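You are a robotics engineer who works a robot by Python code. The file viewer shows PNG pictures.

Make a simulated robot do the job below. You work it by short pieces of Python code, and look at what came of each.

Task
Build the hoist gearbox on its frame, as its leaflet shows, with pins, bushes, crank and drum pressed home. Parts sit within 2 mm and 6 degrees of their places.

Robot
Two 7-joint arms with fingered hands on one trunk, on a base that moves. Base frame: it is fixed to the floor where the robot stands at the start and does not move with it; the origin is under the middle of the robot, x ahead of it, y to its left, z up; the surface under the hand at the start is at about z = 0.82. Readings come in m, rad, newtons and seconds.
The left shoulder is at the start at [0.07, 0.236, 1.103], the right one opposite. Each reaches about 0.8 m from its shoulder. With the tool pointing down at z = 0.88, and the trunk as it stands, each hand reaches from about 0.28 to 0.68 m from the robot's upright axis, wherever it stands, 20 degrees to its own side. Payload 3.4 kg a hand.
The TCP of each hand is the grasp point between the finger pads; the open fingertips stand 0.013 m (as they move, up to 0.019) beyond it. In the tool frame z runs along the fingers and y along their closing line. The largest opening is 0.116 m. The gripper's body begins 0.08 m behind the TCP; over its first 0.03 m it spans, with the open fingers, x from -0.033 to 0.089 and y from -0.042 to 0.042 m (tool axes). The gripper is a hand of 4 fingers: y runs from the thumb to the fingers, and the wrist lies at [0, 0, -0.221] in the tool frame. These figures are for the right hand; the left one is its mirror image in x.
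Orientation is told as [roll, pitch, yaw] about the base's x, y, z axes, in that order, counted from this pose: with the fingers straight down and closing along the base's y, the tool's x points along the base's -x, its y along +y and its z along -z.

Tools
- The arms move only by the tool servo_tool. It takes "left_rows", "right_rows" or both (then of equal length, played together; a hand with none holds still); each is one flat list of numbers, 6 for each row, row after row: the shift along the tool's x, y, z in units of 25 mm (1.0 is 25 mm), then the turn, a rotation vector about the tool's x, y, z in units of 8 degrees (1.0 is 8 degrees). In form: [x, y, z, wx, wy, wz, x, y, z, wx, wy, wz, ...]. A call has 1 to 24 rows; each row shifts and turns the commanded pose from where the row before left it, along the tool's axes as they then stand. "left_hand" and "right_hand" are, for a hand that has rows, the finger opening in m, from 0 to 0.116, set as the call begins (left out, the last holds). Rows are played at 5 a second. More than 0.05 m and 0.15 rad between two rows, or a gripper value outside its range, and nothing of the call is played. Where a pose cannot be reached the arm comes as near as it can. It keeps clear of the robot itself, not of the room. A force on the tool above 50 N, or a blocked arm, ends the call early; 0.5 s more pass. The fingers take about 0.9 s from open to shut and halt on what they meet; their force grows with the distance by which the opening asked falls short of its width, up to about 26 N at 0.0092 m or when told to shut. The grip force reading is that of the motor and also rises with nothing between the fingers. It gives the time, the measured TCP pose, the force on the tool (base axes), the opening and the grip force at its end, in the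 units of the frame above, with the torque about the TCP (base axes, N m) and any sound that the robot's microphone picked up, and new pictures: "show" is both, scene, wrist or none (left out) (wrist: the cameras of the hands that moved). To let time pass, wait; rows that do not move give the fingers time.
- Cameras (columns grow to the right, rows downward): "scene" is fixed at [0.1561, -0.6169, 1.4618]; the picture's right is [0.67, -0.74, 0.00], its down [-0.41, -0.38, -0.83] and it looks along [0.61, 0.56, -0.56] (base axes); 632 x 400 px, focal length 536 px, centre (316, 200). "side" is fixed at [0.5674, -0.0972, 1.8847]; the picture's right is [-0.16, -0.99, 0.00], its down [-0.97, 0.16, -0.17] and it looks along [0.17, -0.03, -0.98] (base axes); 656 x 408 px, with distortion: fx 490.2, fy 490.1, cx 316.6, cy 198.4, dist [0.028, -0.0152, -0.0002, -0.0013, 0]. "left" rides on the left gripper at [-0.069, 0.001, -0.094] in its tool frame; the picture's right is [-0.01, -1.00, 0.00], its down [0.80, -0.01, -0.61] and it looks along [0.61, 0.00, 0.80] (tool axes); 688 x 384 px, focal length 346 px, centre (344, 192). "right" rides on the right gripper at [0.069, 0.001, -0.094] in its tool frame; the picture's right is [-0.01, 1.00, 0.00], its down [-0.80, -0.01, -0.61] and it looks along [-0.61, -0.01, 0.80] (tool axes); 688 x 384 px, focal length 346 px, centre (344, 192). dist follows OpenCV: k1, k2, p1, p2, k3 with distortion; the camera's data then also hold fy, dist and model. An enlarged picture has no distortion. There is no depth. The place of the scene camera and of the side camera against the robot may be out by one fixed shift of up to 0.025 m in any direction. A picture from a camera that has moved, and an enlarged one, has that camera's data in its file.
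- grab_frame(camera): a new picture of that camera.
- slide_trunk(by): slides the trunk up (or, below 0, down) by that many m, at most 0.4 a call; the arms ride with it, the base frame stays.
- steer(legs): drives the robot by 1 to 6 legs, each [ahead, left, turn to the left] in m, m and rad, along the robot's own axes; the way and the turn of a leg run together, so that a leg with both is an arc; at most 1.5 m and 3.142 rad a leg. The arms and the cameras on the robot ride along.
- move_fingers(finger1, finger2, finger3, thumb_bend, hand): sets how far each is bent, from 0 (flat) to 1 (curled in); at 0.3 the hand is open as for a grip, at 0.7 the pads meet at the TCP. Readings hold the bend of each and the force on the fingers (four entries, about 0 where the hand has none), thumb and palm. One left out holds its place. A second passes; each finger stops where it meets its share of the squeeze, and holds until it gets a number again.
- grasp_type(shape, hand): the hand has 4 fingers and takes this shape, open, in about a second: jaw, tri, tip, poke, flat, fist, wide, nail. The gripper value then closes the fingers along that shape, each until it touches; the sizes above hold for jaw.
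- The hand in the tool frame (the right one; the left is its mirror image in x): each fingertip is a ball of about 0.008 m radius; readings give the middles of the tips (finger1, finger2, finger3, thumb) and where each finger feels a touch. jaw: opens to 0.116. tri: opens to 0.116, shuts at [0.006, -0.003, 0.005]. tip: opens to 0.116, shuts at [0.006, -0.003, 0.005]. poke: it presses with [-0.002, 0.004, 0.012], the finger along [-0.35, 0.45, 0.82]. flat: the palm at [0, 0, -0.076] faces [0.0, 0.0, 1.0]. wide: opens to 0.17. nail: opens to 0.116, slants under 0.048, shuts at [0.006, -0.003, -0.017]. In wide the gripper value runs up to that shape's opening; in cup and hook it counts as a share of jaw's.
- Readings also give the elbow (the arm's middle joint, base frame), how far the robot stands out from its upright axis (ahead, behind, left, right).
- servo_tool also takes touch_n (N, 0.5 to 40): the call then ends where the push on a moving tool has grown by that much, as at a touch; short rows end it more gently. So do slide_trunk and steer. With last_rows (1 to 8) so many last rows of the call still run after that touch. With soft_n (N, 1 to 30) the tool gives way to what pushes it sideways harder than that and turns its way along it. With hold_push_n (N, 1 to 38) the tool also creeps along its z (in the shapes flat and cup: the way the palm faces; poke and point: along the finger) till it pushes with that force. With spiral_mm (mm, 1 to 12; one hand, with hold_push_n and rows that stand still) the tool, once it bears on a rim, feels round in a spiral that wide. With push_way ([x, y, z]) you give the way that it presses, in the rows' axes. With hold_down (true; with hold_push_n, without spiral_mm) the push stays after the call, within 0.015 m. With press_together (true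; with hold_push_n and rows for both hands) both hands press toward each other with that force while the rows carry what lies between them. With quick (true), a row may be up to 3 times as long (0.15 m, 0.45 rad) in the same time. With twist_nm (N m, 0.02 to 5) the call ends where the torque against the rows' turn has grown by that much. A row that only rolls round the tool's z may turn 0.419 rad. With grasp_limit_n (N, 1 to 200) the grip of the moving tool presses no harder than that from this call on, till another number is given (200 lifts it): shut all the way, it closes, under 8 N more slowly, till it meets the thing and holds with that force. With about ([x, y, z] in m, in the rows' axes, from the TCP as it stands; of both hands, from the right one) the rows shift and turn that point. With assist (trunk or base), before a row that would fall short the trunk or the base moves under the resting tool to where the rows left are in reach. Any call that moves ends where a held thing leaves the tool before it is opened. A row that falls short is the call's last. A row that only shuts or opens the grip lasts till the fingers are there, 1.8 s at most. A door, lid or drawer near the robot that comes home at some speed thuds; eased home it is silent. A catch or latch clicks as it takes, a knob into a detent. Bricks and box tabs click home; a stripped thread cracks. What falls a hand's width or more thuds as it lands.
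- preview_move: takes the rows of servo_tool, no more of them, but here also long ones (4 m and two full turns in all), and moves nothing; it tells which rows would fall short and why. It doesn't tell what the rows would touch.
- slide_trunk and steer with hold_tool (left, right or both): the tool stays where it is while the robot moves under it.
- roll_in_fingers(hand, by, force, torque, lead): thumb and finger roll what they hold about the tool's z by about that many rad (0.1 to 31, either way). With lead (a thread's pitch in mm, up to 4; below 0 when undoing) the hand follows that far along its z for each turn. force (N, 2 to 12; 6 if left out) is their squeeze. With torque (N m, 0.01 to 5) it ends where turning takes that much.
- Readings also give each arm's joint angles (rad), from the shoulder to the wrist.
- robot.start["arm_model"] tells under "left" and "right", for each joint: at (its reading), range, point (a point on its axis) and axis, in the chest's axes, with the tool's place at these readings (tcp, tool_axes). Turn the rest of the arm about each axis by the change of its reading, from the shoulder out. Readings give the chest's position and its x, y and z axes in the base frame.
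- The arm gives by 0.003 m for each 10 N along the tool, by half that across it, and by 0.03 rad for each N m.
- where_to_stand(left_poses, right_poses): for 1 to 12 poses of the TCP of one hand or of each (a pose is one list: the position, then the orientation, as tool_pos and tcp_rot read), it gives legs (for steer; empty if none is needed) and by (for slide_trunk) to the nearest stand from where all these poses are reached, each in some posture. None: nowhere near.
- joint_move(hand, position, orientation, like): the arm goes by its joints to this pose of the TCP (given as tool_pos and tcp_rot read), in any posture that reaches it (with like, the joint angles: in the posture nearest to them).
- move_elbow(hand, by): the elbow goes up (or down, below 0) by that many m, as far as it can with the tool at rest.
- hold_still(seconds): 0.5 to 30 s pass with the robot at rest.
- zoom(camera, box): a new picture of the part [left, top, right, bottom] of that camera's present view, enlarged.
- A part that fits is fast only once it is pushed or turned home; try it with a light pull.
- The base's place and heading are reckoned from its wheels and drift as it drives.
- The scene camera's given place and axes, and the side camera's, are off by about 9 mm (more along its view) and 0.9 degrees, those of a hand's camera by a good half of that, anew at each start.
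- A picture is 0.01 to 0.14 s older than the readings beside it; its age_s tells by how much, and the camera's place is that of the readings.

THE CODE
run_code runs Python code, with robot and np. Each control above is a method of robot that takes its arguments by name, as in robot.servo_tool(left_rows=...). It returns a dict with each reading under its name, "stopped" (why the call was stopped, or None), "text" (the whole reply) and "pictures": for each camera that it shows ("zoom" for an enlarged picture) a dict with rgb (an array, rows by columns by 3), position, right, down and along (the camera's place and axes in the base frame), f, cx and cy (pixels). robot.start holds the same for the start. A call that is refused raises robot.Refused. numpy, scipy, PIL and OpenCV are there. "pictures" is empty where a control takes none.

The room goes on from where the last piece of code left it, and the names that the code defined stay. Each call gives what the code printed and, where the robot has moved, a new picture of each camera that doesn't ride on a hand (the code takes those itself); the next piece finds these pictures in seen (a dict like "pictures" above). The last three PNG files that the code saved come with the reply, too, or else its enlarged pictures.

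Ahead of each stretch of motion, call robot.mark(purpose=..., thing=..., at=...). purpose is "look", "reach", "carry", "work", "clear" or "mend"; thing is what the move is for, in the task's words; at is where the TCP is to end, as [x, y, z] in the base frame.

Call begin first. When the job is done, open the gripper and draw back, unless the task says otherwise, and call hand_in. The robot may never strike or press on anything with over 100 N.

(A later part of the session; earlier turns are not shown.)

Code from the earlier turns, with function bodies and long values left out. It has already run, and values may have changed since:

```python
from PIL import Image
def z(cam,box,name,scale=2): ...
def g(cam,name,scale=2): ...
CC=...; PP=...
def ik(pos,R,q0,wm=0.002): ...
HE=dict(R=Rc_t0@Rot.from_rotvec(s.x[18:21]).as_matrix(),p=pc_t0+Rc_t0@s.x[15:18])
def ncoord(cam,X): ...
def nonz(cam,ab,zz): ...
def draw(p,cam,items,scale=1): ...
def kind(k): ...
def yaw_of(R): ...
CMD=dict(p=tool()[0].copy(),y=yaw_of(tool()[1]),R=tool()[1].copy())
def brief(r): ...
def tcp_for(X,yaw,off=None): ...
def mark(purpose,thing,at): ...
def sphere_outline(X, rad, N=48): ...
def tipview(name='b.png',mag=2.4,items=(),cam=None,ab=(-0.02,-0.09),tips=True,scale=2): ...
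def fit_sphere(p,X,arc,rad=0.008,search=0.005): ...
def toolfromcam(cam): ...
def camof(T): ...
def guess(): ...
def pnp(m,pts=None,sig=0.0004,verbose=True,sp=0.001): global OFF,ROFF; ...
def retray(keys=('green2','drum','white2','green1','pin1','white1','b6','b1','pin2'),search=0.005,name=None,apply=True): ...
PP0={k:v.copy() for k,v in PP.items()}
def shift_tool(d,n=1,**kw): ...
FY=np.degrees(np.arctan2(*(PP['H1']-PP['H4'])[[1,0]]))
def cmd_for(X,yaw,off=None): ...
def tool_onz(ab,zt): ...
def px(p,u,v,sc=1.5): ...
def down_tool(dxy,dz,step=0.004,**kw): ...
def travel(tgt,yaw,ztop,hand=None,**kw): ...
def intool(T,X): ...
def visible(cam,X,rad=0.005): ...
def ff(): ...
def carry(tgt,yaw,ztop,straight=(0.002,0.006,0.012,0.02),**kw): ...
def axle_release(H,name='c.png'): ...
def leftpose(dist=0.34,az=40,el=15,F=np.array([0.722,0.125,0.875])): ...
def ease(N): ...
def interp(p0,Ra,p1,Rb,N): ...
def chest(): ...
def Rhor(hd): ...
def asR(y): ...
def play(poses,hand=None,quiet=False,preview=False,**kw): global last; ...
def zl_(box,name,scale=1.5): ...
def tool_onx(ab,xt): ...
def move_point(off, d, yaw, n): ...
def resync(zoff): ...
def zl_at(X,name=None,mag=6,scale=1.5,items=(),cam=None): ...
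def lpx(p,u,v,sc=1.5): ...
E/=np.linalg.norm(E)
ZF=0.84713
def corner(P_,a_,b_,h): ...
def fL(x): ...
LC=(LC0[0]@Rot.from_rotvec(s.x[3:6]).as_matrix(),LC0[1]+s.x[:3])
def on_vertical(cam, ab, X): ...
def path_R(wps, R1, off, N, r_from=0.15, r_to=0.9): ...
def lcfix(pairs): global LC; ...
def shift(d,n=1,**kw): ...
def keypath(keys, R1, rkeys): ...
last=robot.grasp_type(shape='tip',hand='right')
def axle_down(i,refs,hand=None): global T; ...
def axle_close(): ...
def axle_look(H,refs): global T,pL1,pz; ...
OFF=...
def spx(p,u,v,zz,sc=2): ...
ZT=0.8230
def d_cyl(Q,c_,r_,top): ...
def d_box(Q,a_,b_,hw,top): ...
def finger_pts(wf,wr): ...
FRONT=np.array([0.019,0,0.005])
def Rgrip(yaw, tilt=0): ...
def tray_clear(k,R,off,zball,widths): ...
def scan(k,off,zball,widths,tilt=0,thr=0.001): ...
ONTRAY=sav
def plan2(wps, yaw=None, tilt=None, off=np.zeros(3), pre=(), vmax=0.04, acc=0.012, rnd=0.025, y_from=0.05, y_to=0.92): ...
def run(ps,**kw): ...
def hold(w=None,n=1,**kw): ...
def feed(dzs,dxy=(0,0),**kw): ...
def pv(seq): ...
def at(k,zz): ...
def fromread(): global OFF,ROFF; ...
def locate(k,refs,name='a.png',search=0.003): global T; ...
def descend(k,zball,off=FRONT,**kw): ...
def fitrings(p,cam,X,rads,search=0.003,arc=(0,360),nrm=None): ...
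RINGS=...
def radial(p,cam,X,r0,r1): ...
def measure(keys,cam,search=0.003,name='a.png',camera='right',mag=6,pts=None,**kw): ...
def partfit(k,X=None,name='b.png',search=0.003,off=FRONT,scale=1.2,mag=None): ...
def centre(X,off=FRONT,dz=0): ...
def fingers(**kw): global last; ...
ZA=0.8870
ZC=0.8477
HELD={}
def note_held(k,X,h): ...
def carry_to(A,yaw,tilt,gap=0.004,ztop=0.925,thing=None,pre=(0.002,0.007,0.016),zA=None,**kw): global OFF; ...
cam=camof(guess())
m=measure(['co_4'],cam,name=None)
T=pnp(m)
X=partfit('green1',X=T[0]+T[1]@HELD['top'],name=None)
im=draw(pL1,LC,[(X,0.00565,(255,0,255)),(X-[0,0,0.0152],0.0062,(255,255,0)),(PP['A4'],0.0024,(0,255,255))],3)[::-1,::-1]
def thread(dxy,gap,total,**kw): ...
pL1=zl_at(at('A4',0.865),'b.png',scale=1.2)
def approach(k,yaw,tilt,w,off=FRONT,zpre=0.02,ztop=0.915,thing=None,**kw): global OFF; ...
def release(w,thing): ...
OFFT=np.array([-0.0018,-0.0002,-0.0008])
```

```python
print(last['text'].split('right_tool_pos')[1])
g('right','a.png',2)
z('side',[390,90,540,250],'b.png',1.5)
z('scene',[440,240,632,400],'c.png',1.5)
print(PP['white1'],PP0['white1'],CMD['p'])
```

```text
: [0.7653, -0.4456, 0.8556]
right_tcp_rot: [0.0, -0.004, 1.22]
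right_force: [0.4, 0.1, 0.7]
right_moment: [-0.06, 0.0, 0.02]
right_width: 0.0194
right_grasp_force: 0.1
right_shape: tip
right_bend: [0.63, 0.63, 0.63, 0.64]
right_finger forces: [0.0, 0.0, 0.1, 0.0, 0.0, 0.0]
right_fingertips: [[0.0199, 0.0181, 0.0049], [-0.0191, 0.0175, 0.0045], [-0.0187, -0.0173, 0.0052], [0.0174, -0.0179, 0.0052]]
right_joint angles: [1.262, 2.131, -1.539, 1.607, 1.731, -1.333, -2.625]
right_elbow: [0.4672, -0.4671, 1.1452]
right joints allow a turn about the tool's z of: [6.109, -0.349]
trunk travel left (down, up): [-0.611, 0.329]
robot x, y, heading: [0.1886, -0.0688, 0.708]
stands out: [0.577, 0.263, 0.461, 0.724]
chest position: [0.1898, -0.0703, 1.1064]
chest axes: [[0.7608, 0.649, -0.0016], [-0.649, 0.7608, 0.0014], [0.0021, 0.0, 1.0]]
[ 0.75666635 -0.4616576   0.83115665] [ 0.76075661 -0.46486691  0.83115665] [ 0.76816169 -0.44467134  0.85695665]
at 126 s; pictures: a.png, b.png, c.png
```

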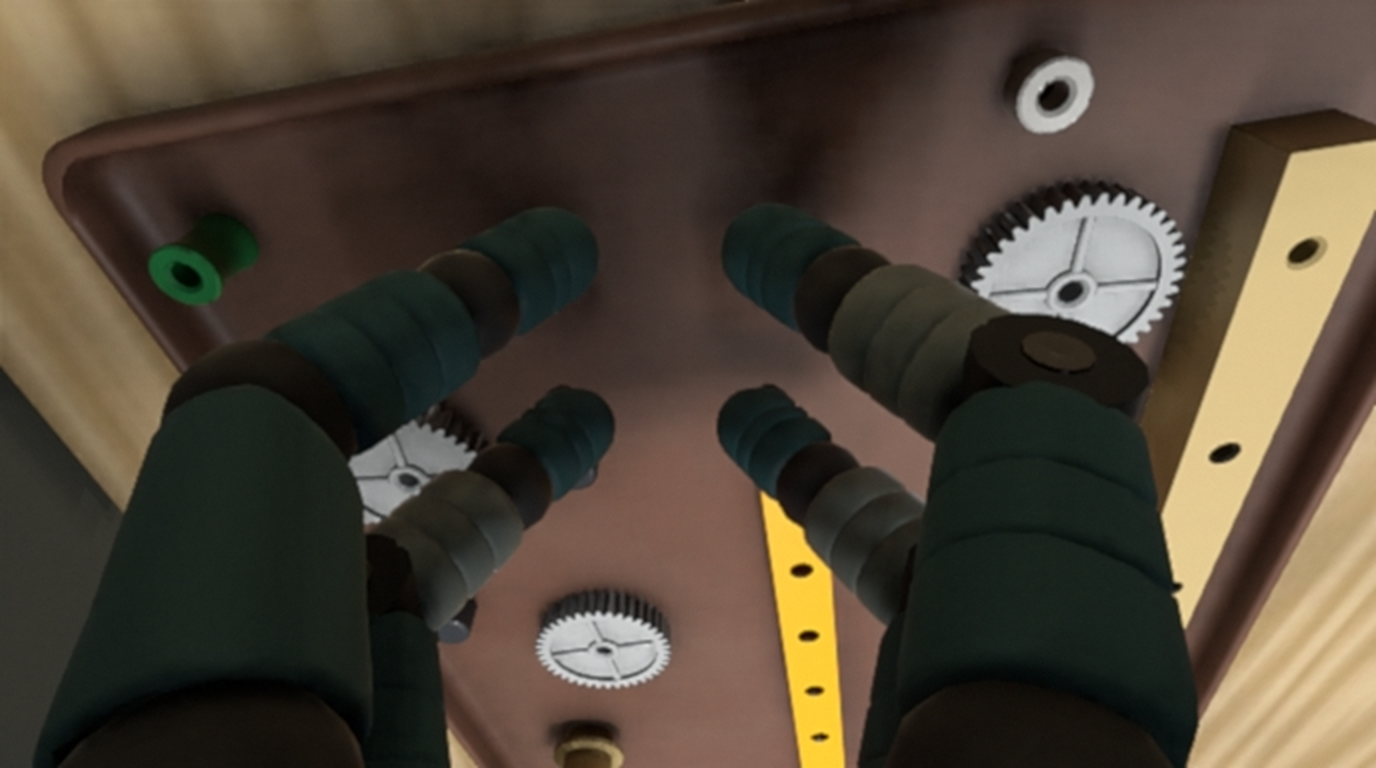

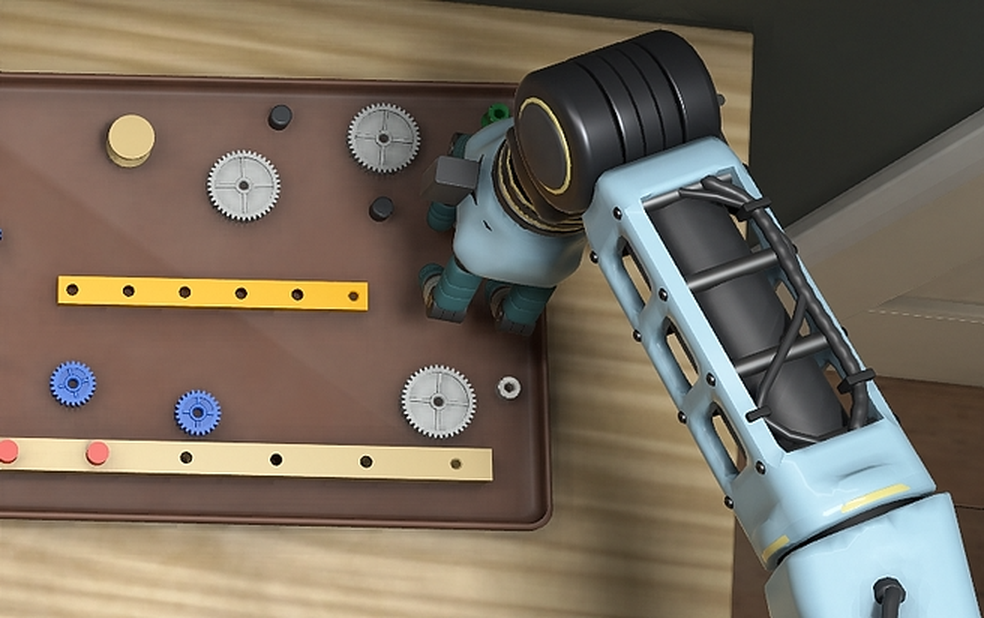

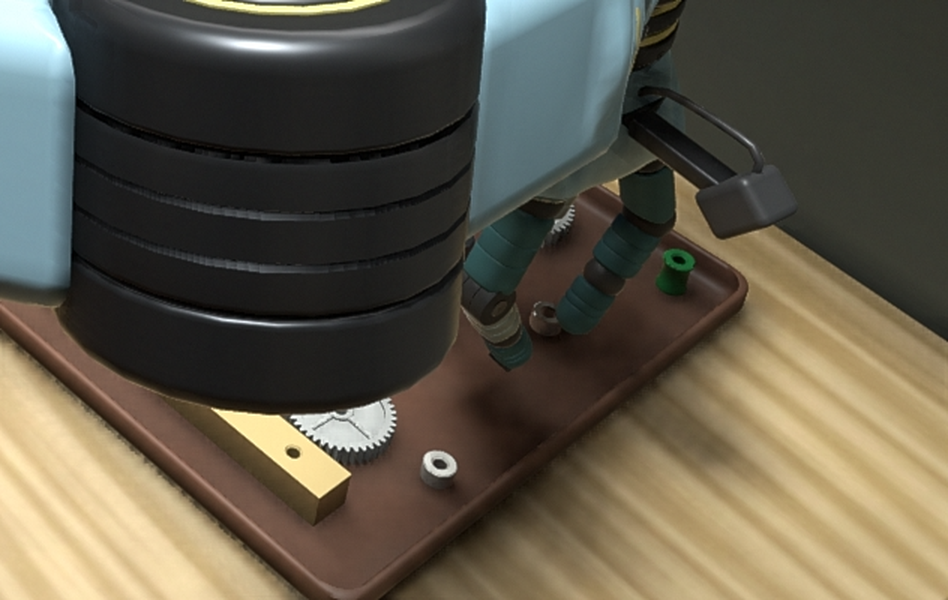

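```python
pc=z('scene',[505,295,590,350],'a.png',1.5)
z('right',[190,90,330,200],'b.png',1)
```

```text
at 126 s; pictures: a.png, b.png
```

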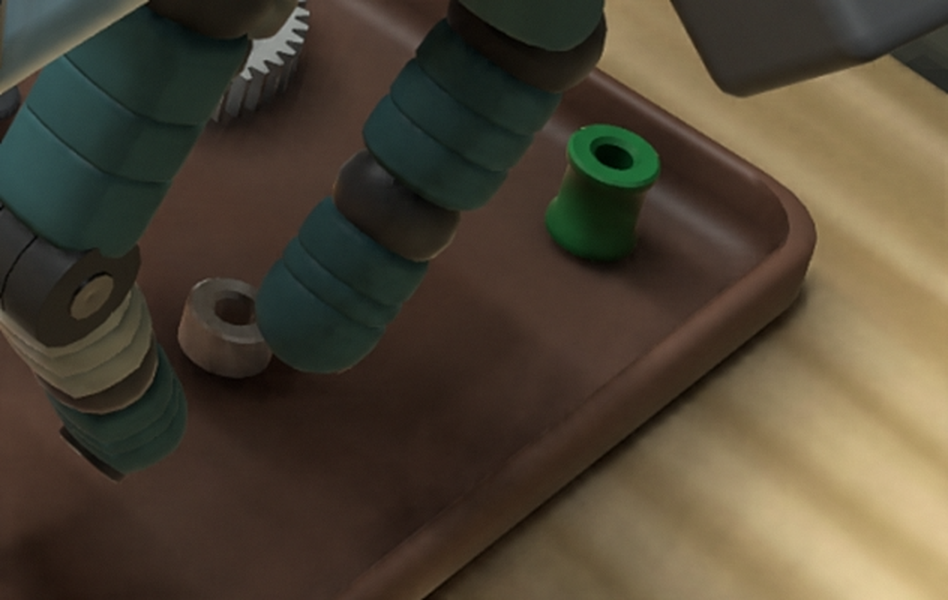

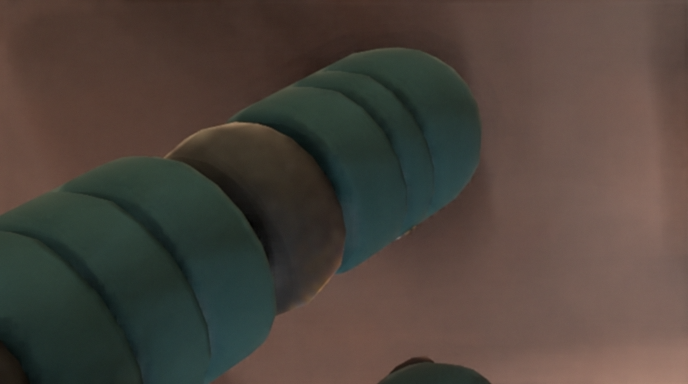

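```python
X=nonz(CC['scene'],px(pc,234,302,1.5),0.8311); G2=nonz(CC['scene'],px(pc,613,155,1.5),PP['green2'][2]); X-=G2-PP['green2']; print(X,G2-PP['green2'])
PP['white1']=X; OFF=OFFT.copy(); fromread()
print(tray_clear('white1',Rgrip(70,0),FRONT,ZT+0.0085,[(0.019,0.019),(0.011,0.019)]))
scan('white1',FRONT,ZT+0.0085,[(0.019,0.019),(0.011,0.019)],0)
```

```text
[ 0.79071382 -0.45413136  0.8311    ] [ 6.69468567e-05 -1.66240747e-04  0.00000000e+00]
(np.float64(-0.0042133599501599376), 'big2')
white1 0.019 0 -20:2 130:7 140:9 150:8 160:7 170:6
at 126 s; pictures: none, as the robot has not moved
```

```python
scan('white1',FRONT,ZT+0.0085,[(0.019,0.019),(0.011,0.019)],20)
for y in (30,40,50,60): print(y,tray_clear('white1',Rgrip(y,20),FRONT,ZT+0.0085,[(0.019,0.019),(0.011,0.019)]))
cp,cR=chest()
for y in (30,40,50):
    R=Rgrip(y,20); q,e=ik(cR.T@(at('white1',0.832)-R@FRONT-cp),cR.T@R,np.array(last['right_joint angles'])); print(y,q.round(2),round(e,4))
```

```text
white1 0.019 20 -180:7 -170:3 -40:1 -30:4 -20:7 -10:6 0:5 10:5 20:6 30:5 40:2 50:2 60:4 70:5 80:7 90:3 100:2 110:2 120:6 130:8 140:7 150:6 160:6 170:6
30 (np.float64(0.004954370530955987), 'bushA')
40 (np.float64(0.0020334199166057755), 'bushA')
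50 (np.float64(0.0020334199166057755), 'bushA')
60 (np.float64(0.003866580856276728), 'bushA')
30 [ 1.42  2.2  -1.7   1.58  1.84 -1.01 -2.1 ] 0.0
40 [ 1.54  2.19 -1.73  1.53  1.83 -1.12 -2.3 ] 0.0
50 [ 1.64  2.17 -1.76  1.47  1.82 -1.22 -2.5 ] 0.0
at 126 s; pictures: none, as the robot has not moved
```

```python
mark('mend','white spacer',PP['white1']-Rgrip(25,20)@FRONT)
ps=plan2([PP['white1']+[0,0,0.022]-OFF],25,20,FRONT,vmax=0.005,acc=0.0025,y_from=0,y_to=1); ps+=[ps[-1]]
run(ps,quiet=True); fromread()
g('right','c.png',1)
locate('white1',['green2'],search=0.004)
```

```text
meas-cmd [-2.1 -1.  -0.4] [-1.  2. -0.]
white1 [ 1.33 -0.49] sc 3.8 | green2 [-4.26  2.9 ] sc 1.5 | 
pnp corr [-8.13 -2.24  9.02 -0.03  0.05 -0.92] OFF [-10.07  -2.91   8.47] res [ 2.1  0.2 -4.5 -0.1]
white1 moved [ 0.09 -0.28  0.  ]
at 128 s; pictures: scene, side, c.png, a.png
```

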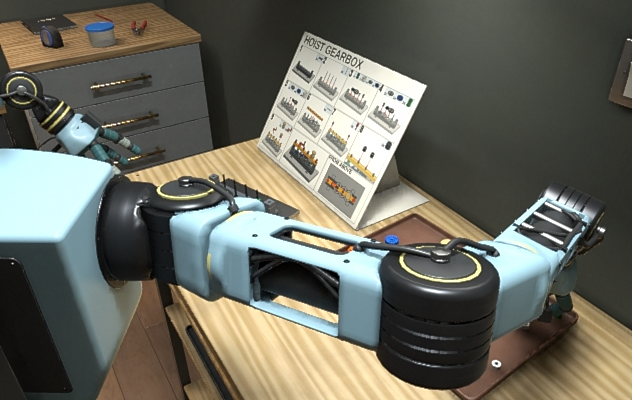

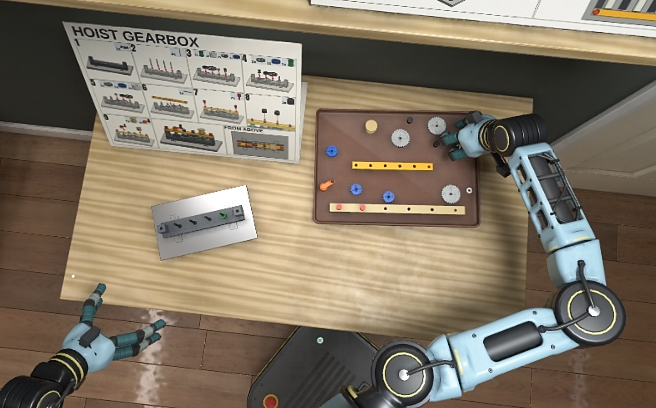

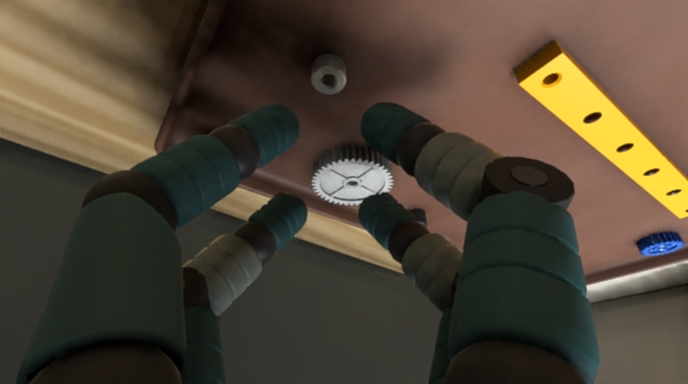

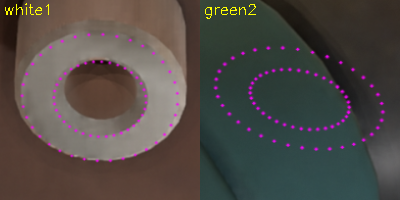

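```python
def occluded(T_,X,rad):
    Q=[];rr=[]
    for tip in last['right_fingertips']:
        y=abs(tip[1]); sg=np.sign(tip[1]); x=np.sign(tip[0])*0.019
        pts=[np.array([y,0.005]),np.array([y+0.010-0.1*(y-0.019),-0.009]),np.array([0.046+0.55*(y-0.019),-0.036]),np.array([0.032,-0.08])]
        for i,r_ in enumerate((0.008,0.0105,0.013)):
            for k in np.linspace(0,1,6): q=pts[i]+(pts[i+1]-pts[i])*k; Q.append([x,sg*q[0],q[1]]); rr.append(r_)
    Q=np.array(Q)-HE['p']; v=intool(T_,X)-HE['p']; D=np.linalg.norm(v); u=v/D; dq=np.linalg.norm(Q,axis=1)
    ang=np.arccos(np.clip(Q@u/dq,-1,1)); ab=ncoord(camof(T_),X)[0]
    return bool((ang<np.array(rr)/dq+rad/D).any()) or abs(ab[0])>0.99-1.3*rad/D or abs(ab[1])>0.55-1.3*rad/D
def autorefs(k,nmax=5):
    T_=guess(); c_=[j for j in list(ONTRAY)+(['b1','b2','b3','b4','b5'] if 'beam' in ONTRAY else []) if j!=k and j in PP and kind(j) in RINGS and kind(j) not in ('bush',)]
    c_=[j for j in c_ if not occluded(T_,PP[j],max(RINGS[kind(j)])*0.7)]
    return sorted(c_,key=lambda j:np.linalg.norm(PP[j]-PP[k]))[:nmax]
def locate(k,refs=None,name='a.png',search=0.003,trust=False):
    global T
    refs=autorefs(k) if refs is None else refs
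    cam=camof(guess()); m=measure([k]+refs,cam,search=search,name=name)
    e={j:(nonz(cam,m[j],PP[j][2])-PP[j])[:2] for j in m}; med=np.median(list(e.values()),0)
    good={j:m[j] for j in m if np.linalg.norm(e[j]-med)<0.0016 and (j!=k or trust or len(refs)<2)}
    if good: T=pnp(good,sig=0.002,sp=0.0008)
    else: T=guess()
    X=nonz(camof(T),m[k],PP[k][2]); print(list(good),k,'moved',((X-PP[k])*1e3).round(2)); PP[k]=X
OFF=OFFT.copy(); fromread(); PP['white1']=np.array([0.7907,-0.4541,0.8311])
locate('white1')
```

```text
white1 [ 1.54 -0.41] sc 3.8 | b5 [2.24 0.27] sc 6.3 | b4 [2.46 0.37] sc 6.3 | b3 [2.54 0.5 ] sc 6.3 | b2 [2.69 0.83] sc 6.3 | blue3 [-1.16 -0.24] sc 4.7 | 
pnp corr [-2.04  0.28 -0.29 -0.14  0.09  0.62] OFF [-3.88 -0.36 -0.76] res [-0.3  0.3  0.3 -0.1  0.3 -0.2  0.2 -0.5]
['b5', 'b4', 'b3', 'b2'] white1 moved [-0.81 -0.42  0.  ]
at 128 s; pictures: a.png
```

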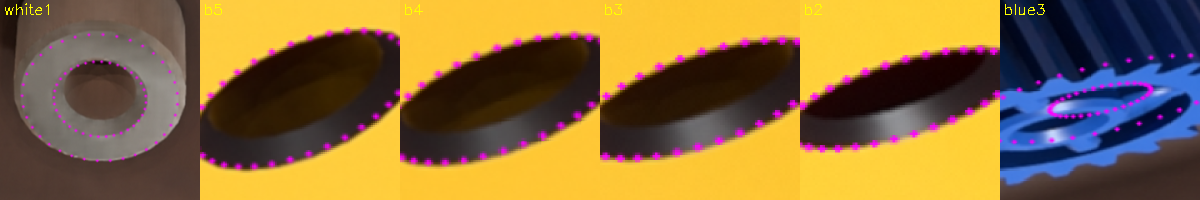

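```python
def descend(k,zball,off=FRONT,**kw):
    T_=guess(); d=at(k,zball)-(T_[0]+T_[1]@off); print('move',(d*1e3).round(2))
    X0=CMD['p']+CMD['R']@off; n_=max(3,int(np.ceil((-d[2]-0.003)/0.005))); fr=[(i+1)/n_*(1-0.003/-d[2]) for i in range(n_)]+[1-0.001/-d[2],1]
    return run([(CMD['p']+np.array([*(d[:2]*min(1,(i+1)/2)),d[2]*f_]),CMD['R'],CMD['y'],CMD['t']) for i,f_ in enumerate(fr)],touch_n=kw.pop('touch_n',4),**kw)
descend('white1',ZT+0.0086)
X=partfit('white1')
```

```text
move [  0.84  -0.37 -21.95]
clock: 129.1 ; tool_pos: [0.8059, -0.4483, 0.8444] ; tcp_rot: [-0.001, -0.349, 0.438] ; force: [0.4, -0.5, 4.2] ; moment: [-0.09, 0.0, 0.01] ; width: 0.0195 ; grasp_force: 0.0 ; finger forces: [1.0, 0.1, 0.0, 0.0, 3.0, 0.0] ; fingertips: [[0.0197, 0.0177, 0.0042], [-0.0191, 0.0175, 0.0045], [-0.0187, -0.0173, 0.0052], [0.0174, -0.0179, 0.0052]] ; touch: [[0.0238, 0.019, 0.0142], -, -, [0.0228, -0.0188, 0.0133]] ; joint angles: [1.375, 2.217, -1.677, 1.609, 1.826, -0.981, -1.991] ; right joints allow a turn about the tool's z of: [5.411, -1.047]
meas-cmd [-2.5 -1.   0.9] [-1. -0.  1.]
part top rel. pinch (to cam, y, down) [2.4  0.47 0.5 ] sc 4.0
at 129 s; pictures: scene, side, b.png
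```

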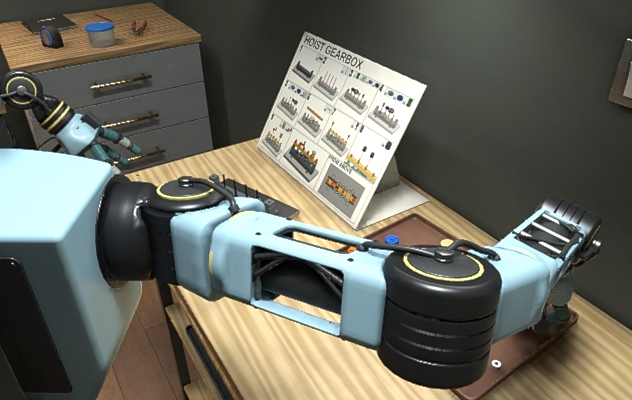

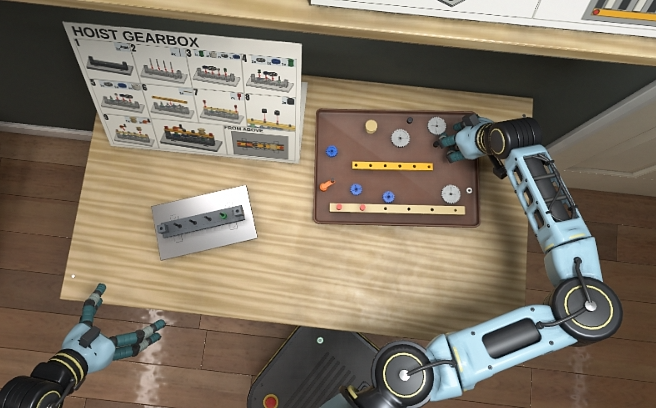

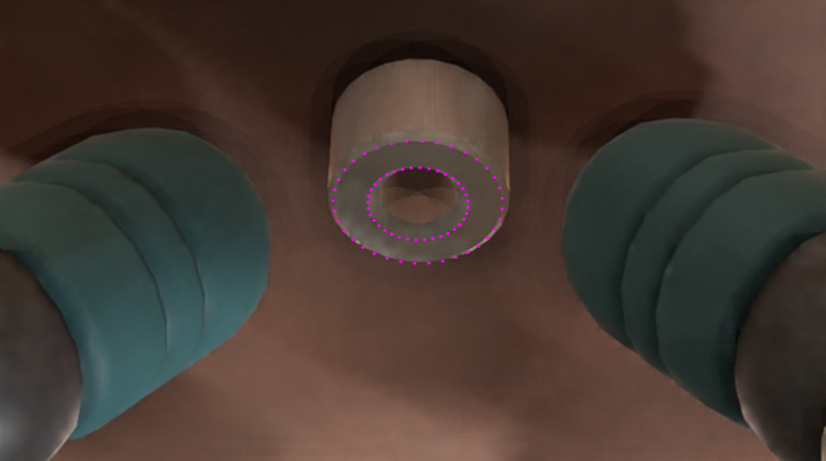

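```python
def floorfix(off=FRONT,zfloor=None):
    # set OFF z from the touch points on the floor
    global OFF
    tp_=[np.array(v) for v in last['right_touch'] if v is not None]; T_=guess()
    zz=np.mean([(T_[0]+T_[1]@v)[2] for v in tp_]); OFF[2]+=(zfloor or ZT)-zz; print('z fix',((zfloor or ZT)-zz)*1e3)
floorfix(); X=partfit('white1',name=None)
centre(X,dz=-0.0005)
fingers(finger1=0.74,thumb_bend=0.74)
X=partfit('white1')
```

```text
z fix 1.0906732201430014
part top rel. pinch (to cam, y, down) [1.32 0.44 1.59] sc 4.0
meas-cmd [-1.2 -0.8  0.3] [-4.  2.  3.]
clock: 130.4 ; tool_pos: [0.8059, -0.4505, 0.8448] ; tcp_rot: [-0.006, -0.345, 0.441] ; force: [2.5, -3.4, 5.6] ; mean force: [2.36, -1.77, 5.72] ; moment: [-0.22, 0.0, 0.08] ; width: 0.0123 ; grasp_force: 2.8 ; finger forces: [0.0, 0.0, 0.1, 0.0, 6.1, 0.0] ; fingertips: [[0.019, 0.0124, 0.0036], [-0.0191, 0.0175, 0.0045], [-0.0187, -0.0173, 0.0052], [0.0173, -0.0152, 0.0048]] ; touch: [-, -, -, [0.0219, -0.017, 0.0142]] ; joint angles: [1.374, 2.22, -1.676, 1.611, 1.82, -0.979, -1.993]
[0.68, 0.63, 0.63, 0.66]
part top rel. pinch (to cam, y, down) [-0.71 -1.22  2.09] sc 4.6
at 131 s; pictures: scene, side, b.png
```

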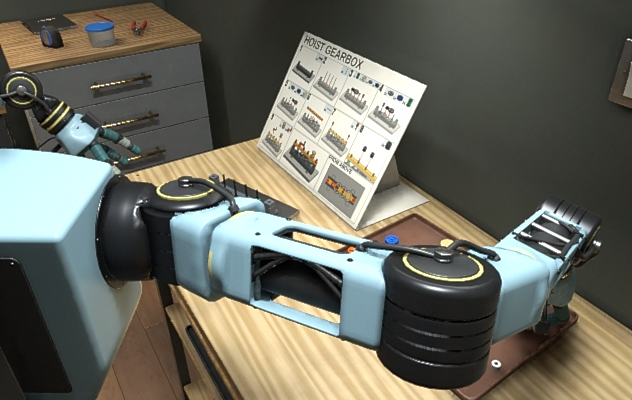

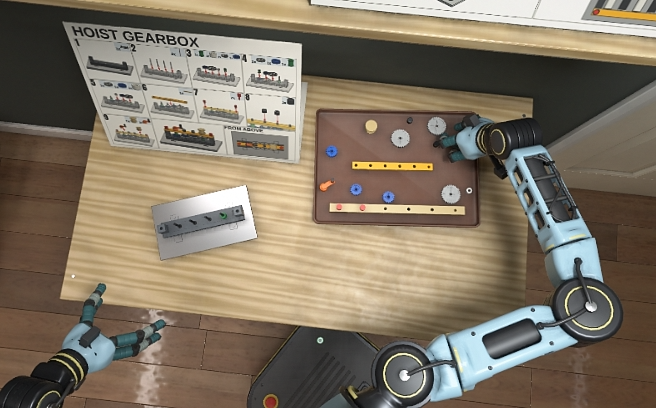

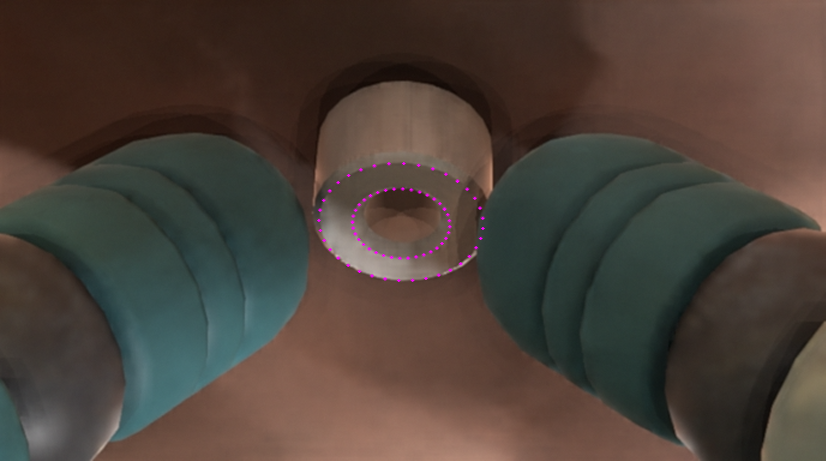

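```python
feed([-0.001,0],quiet=True)
hold(0.013,n=2,grasp_limit_n=8)
X=partfit('white1')
```

```text
meas-cmd [-1.2 -1.3  0.1] [-6.  0.  1.]
clock: 132.0 ; tool_pos: [0.8054, -0.4485, 0.8461] ; tcp_rot: [-0.002, -0.347, 0.439] ; force: [0.2, 0.9, 1.3] ; mean force: [0.1, -0.95, 2.58] ; moment: [-0.03, 0.06, 0.01] ; width: 0.0143 ; grasp_force: 0.0 ; finger forces: [2.1, 0.0, 0.0, 0.0, 0.3, 0.1] ; fingertips: [[0.0193, 0.0138, 0.0049], [-0.019, 0.0145, 0.0042], [-0.0186, -0.0149, 0.0043], [0.0182, -0.0145, 0.0036]] ; touch: [[0.0233, 0.0148, 0.0143], -, -, -] ; joint angles: [1.375, 2.22, -1.676, 1.613, 1.826, -0.981, -1.991] ; right joints allow a turn about the tool's z of: [5.411, -1.047]
meas-cmd [-1.6 -1.   1.1] [-3.  1.  2.]
part top rel. pinch (to cam, y, down) [-0.83 -0.8   3.09] sc 4.1
at 132 s; pictures: scene, side, b.png
```

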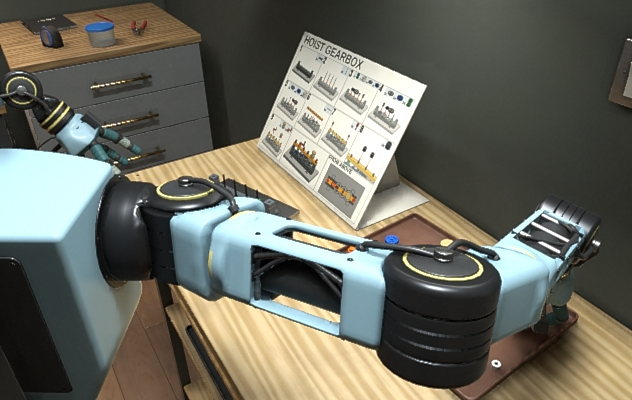

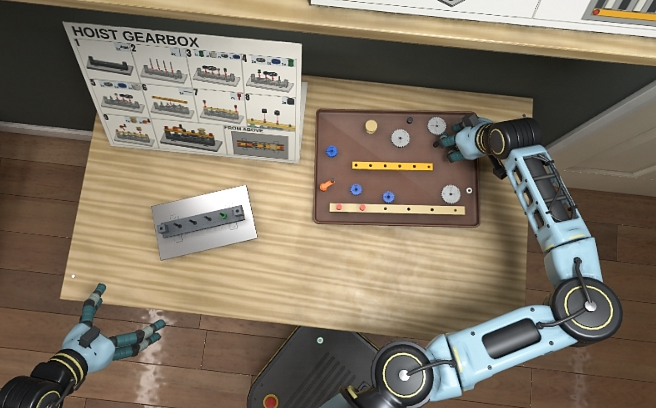

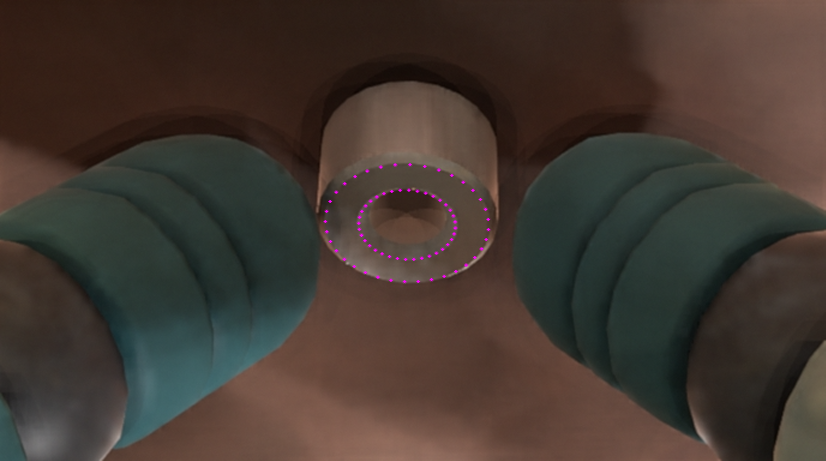

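```python
hold(0.004,n=3,grasp_limit_n=8)
X=partfit('white1',name='a.png')
feed([-0.002,-0.003,0])
OFF[2]-=0.001
X=partfit('white1',X=X+[0,0,0.004],search=0.004)
```

```text
clock: 133.3 ; tool_pos: [0.8053, -0.4471, 0.8444] ; tcp_rot: [-0.001, -0.346, 0.436] ; force: [-0.6, -0.1, 4.6] ; mean force: [0.33, 0.4, 3.35] ; moment: [-0.03, 0.07, 0.02] ; width: 0.0104 ; grasp_force: 5.0 ; finger forces: [4.4, 0.0, 0.0, 0.0, 3.8, 0.1] ; fingertips: [[0.0189, 0.0104, 0.0044], [-0.0192, 0.0064, 0.0017], [-0.0184, -0.0052, 0.0017], [0.0192, -0.0115, 0.0024]] ; touch: [[0.0203, 0.0062, 0.0064], -, -, [0.0198, -0.0069, 0.007]] ; joint angles: [1.375, 2.22, -1.676, 1.613, 1.826, -0.983, -1.99] ; right joints allow a turn about the tool's z of: [5.411, -1.047]
meas-cmd [-1.7  0.4 -0.6] [-2.  2. -1.]
part top rel. pinch (to cam, y, down) [-0.25 -0.64  3.09] sc 3.3
clock: 134.5 ; tool_pos: [0.804, -0.448, 0.8485] ; tcp_rot: [-0.001, -0.346, 0.436] ; force: [0.7, 0.7, 0.7] ; moment: [-0.01, -0.03, 0.0] ; width: 0.0063 ; grasp_force: 3.5 ; finger forces: [0.0, 0.0, 0.1, 0.0, 0.5, 0.0] ; fingertips: [[0.0193, 0.0065, 0.003], [-0.0191, 0.0078, 0.0037], [-0.0192, -0.0074, 0.0028], [0.0187, -0.0097, 0.0036]] ; touch: [-, -, -, [0.0209, -0.0057, 0.0089]] ; joint angles: [1.372, 2.227, -1.663, 1.62, 1.826, -0.991, -1.988] ; right joints allow a turn about the tool's z of: [5.411, -1.047]
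meas-cmd [-3.  -0.5 -1.5] [-2.  2. -1.]
part top rel. pinch (to cam, y, down) [1.08 2.42 3.09] sc 2.4
at 135 s; pictures: scene, side, a.png, b.png
```

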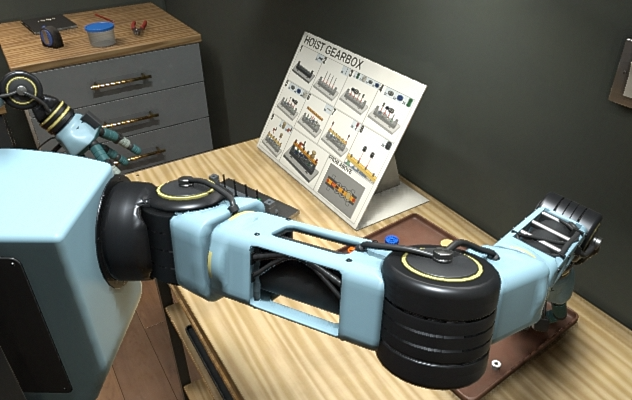

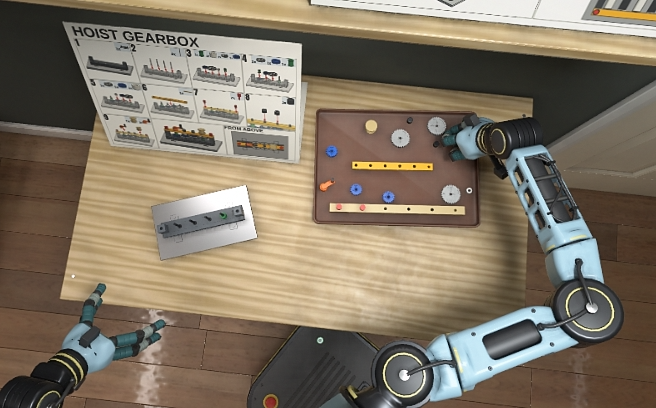

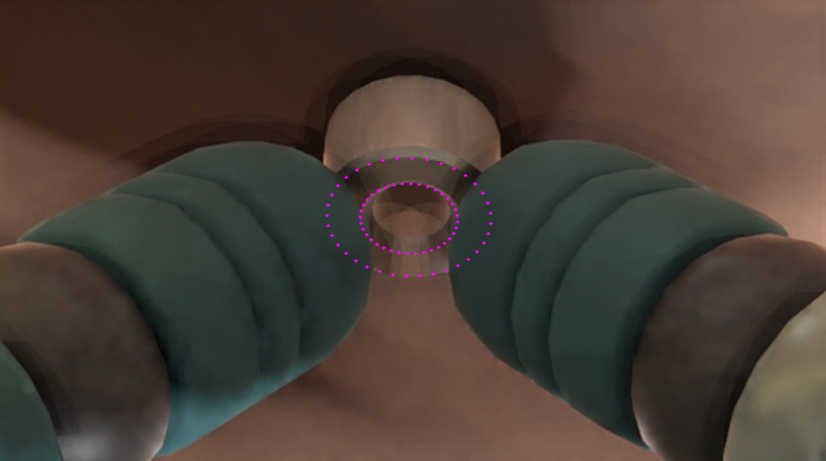

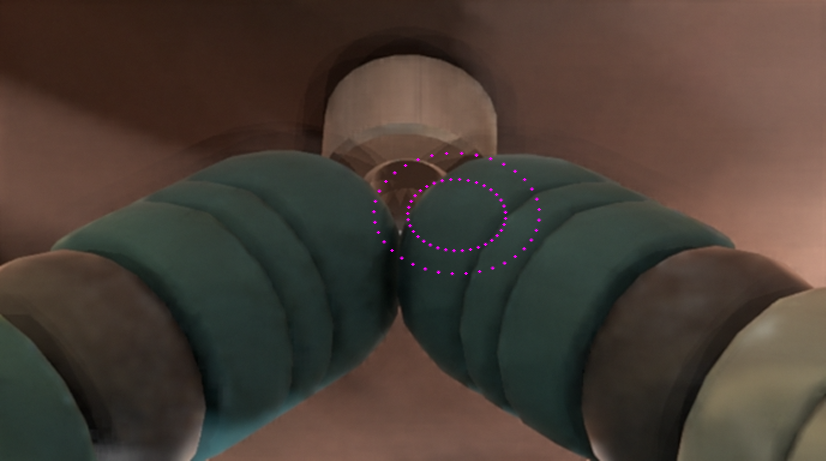

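```python
REARP=np.array([-0.019,0,0.005])
ONFRAME=[(4,0.0062,ZC+0.016)]   # (axle, radius, top)
def frame_clear(i,R,off,zball,widths,Xc=None):
    best=(1,None); X=at('H%d'%i,zball) if Xc is None else Xc
    for wf,wr in widths:
        Q,rr=finger_pts(*((wf,wr) if off[0]>=0 else (wr,wf))); Q=X+(Q-off)@R.T; ds={}
        for j in (1,2,3,4):
            if j!=i: ds['A%d'%j]=d_cyl(Q,PP['H%d'%j],0.0024,ZA)
        for j,r_,top in ONFRAME:
            if j!=i or top<zball-0.007: ds['part%d_%.0f'%(j,top*1e3)]=d_cyl(Q,PP['H%d'%j],r_,top)
        for P_ in ('P1','P2'): ds[P_]=d_box(Q,PP[P_]-0.008*E,PP[P_]+0.008*E,0.008,ZF+0.025)
        ds['frame']=d_box(Q,PP['P1']+0.008*E,PP['P2']-0.008*E,0.016,ZF)
        for j,dv in ds.items():
            v=(dv-rr).min()
            if v<best[0]: best=(v,j)
    return best
for dy in (0,-35,-40,-45,-50,-55,-60): print(dy,[ (round(v*1e3,1),j) for v,j in (frame_clear(3,Rgrip(FY+dy),REARP,ZC+0.0088+dz,[(0.010,0.0),(0.019,0.019)]) for dz in (0.002,0.008))])
for y in (-50,-40,-30,-20,-10): print(y,tray_clear('white1',Rgrip(y),REARP,ZT+0.0088,[(0.019,0.019),(0.010,0.002)]))
mark('mend','white spacer',PP['white1']-Rgrip(-20)@REARP)
X0=CMD['p']+CMD['R']@FRONT; p1_=PP['white1']+[0,0,0.022]-OFF-Rgrip(-20)@REARP
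ps=plan2([CMD['p']+[0,0,0.016],p1_],-20,0,vmax=0.007,acc=0.003,y_from=0.2,y_to=0.97,rnd=0.008); ps+=[ps[-1]]
run(ps,hand=0.019,quiet=True); fromread()
locate('white1'); g('right','c.png',1)
```

```text
0 [(np.float64(-4.4), 'part4_864'), (np.float64(-4.3), 'part4_864')]
-35 [(np.float64(-2.6), 'part4_864'), (np.float64(-2.5), 'part4_864')]
-40 [(np.float64(-0.6), 'part4_864'), (np.float64(-0.5), 'part4_864')]
-45 [(np.float64(0.8), 'P2'), (np.float64(1.8), 'part4_864')]
-50 [(np.float64(1.0), 'P2'), (np.float64(4.4), 'part4_864')]
-55 [(np.float64(2.2), 'P2'), (np.float64(5.9), 'part4_864')]
-60 [(np.float64(2.4), 'frame'), (np.float64(3.8), 'A2')]
-50 (np.float64(0.007432559354511934), 'bushA')
-40 (np.float64(0.0089031644398676), 'rim1')
-30 (np.float64(0.007455991890696423), 'rim1')
-20 (np.float64(0.006657635506979629), 'rim1')
-10 (np.float64(0.005830577590230193), 'rim1')
meas-cmd [-1.5 -0.4 -1.4] [ 2.  2. -2.]
white1 [ 0.81 -0.4 ] sc 3.8 | green2 [2.03 0.28] sc 4.6 | b5 [0.76 0.49] sc 6.3 | big1 [1.43 1.26] sc 3.9 | 
pnp corr [-0.9  -0.32 -0.55  0.09  0.42 -0.82] OFF [-2.77 -0.51 -1.75] res [-0.9 -0.7  1.3  0.2 -1.2 -0.1]
['green2', 'b5', 'big1'] white1 moved [-0.34 -0.67  0.  ]
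at 137 s; pictures: scene, side, a.png, c.png
```

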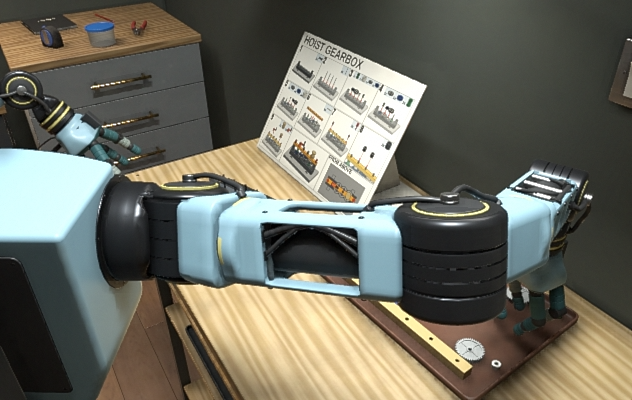

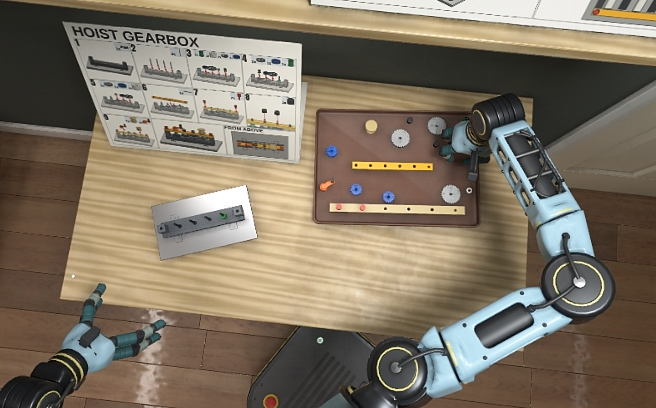

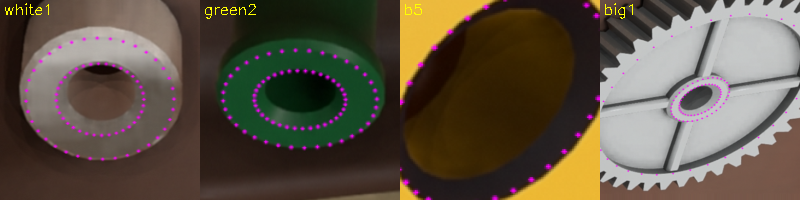

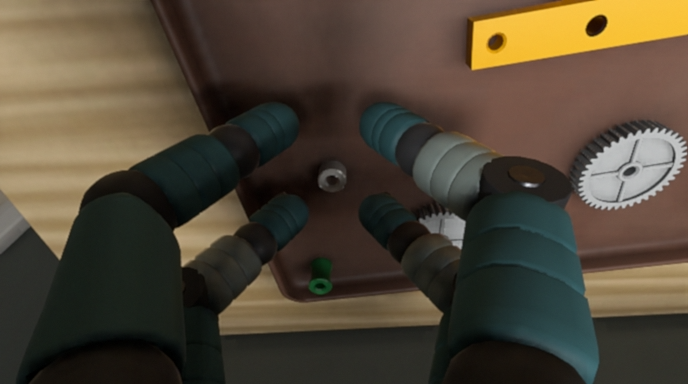

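```python
descend('white1',ZT+0.0088,off=REARP)
if any(v is not None for v in last.get('right_touch',[])): floorfix()
X=partfit('white1',off=REARP,mag=5)
```

```text
move [ -1.43  -0.47 -20.16]
clock: 138.6 ; tool_pos: [0.7728, -0.4493, 0.8377] ; tcp_rot: [0.001, 0.004, -0.351] ; force: [-0.4, -0.2, 1.3] ; moment: [-0.02, -0.02, 0.03] ; width: 0.0194 ; grasp_force: 0.0 ; finger forces: [0.3, 0.4, 0.3, 0.0, 0.1, 0.0] ; fingertips: [[0.0188, 0.0183, 0.0048], [-0.0197, 0.0178, 0.0049], [-0.0193, -0.017, 0.0044], [0.0192, -0.0181, 0.0047]] ; touch: [[0.0163, 0.0195, 0.0131], [-0.0217, 0.0192, 0.0128], -, -] ; joint angles: [1.126, 2.093, -1.529, 1.555, 1.81, -1.234, -1.087] ; right joints allow a turn about the tool's z of: [4.189, -1.92]
meas-cmd [-1.7 -1.2 -0.9] [ 2.  3. -2.]
z fix -0.9078216765432412
part top rel. pinch (to cam, y, down) [ 1.39  0.56 -0.21] sc 4.2
at 139 s; pictures: scene, side, b.png
```

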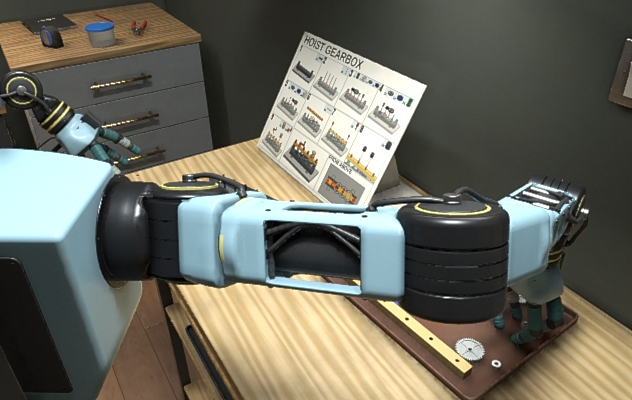

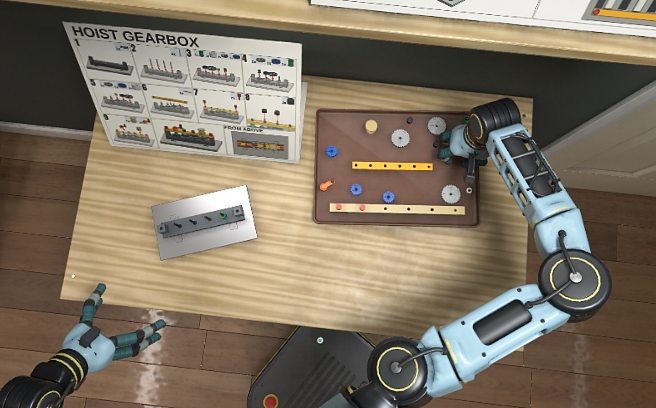

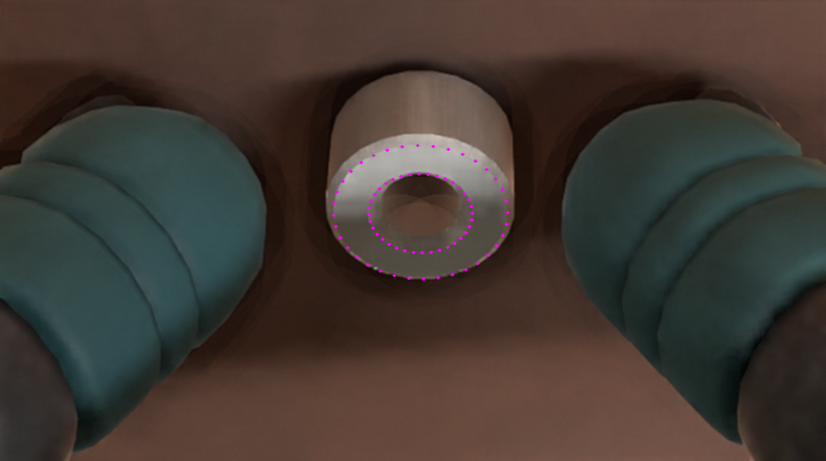

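```python
d=CMD['R']@np.array([0.0011,0.0004,0]); feed([0,0],dxy=d[:2],quiet=True)
hold(0.0075,n=4,grasp_limit_n=8,hold_push_n=2)
X=partfit('white1',off=REARP,mag=5,name='a.png')
feed([-0.002,-0.003,0])
X=partfit('white1',X=X+[0,0,0.005],off=REARP,mag=5)
```

```text
meas-cmd [-0.5 -1.3 -0.8] [ 2.  2. -2.]
clock: 141.1 ; tool_pos: [0.7717, -0.4466, 0.8388] ; tcp_rot: [0.001, 0.0, -0.351] ; force: [-1.3, -0.3, 3.8] ; mean force: [-0.11, 0.63, 2.82] ; moment: [0.02, -0.06, 0.01] ; width: 0.0071 ; grasp_force: 0.0 ; finger forces: [0.0, 2.0, 2.0, 0.1, 0.0, 0.0] ; fingertips: [[0.0182, 0.0093, 0.0039], [-0.0189, 0.0092, 0.003], [-0.0187, -0.0088, 0.0024], [0.0192, -0.0116, 0.0039]] ; touch: [-, [-0.0192, 0.0059, 0.0083], [-0.0201, -0.0058, 0.0079], -] ; joint angles: [1.126, 2.1, -1.527, 1.566, 1.806, -1.23, -1.08] ; right joints allow a turn about the tool's z of: [4.189, -1.92]
meas-cmd [-1.9  0.8  0.2] [ 1. -0. -2.]
part top rel. pinch (to cam, y, down) [-2.16  2.82 -0.21] sc 2.4
clock: 142.0 ; tool_pos: [0.7726, -0.4476, 0.8417] ; tcp_rot: [0.001, 0.002, -0.351] ; force: [0.7, 0.4, -0.2] ; moment: [-0.02, -0.02, -0.03] ; width: 0.0069 ; grasp_force: 0.0 ; finger forces: [0.0, 0.1, 0.0, 0.0, 0.1, 0.0] ; fingertips: [[0.0184, 0.012, 0.0057], [-0.0193, 0.0127, 0.0055], [-0.0189, -0.0113, 0.0047], [0.0188, -0.0119, 0.0049]] ; joint angles: [1.124, 2.101, -1.517, 1.566, 1.808, -1.243, -1.08] ; right joints allow a turn about the tool's z of: [4.189, -1.92]
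meas-cmd [-1.  -0.2 -1.9] [ 2.  2. -2.]
part top rel. pinch (to cam, y, down) [-0.19 -0.24 -0.21] sc 2.8
at 142 s; pictures: scene, side, a.png, b.png
```

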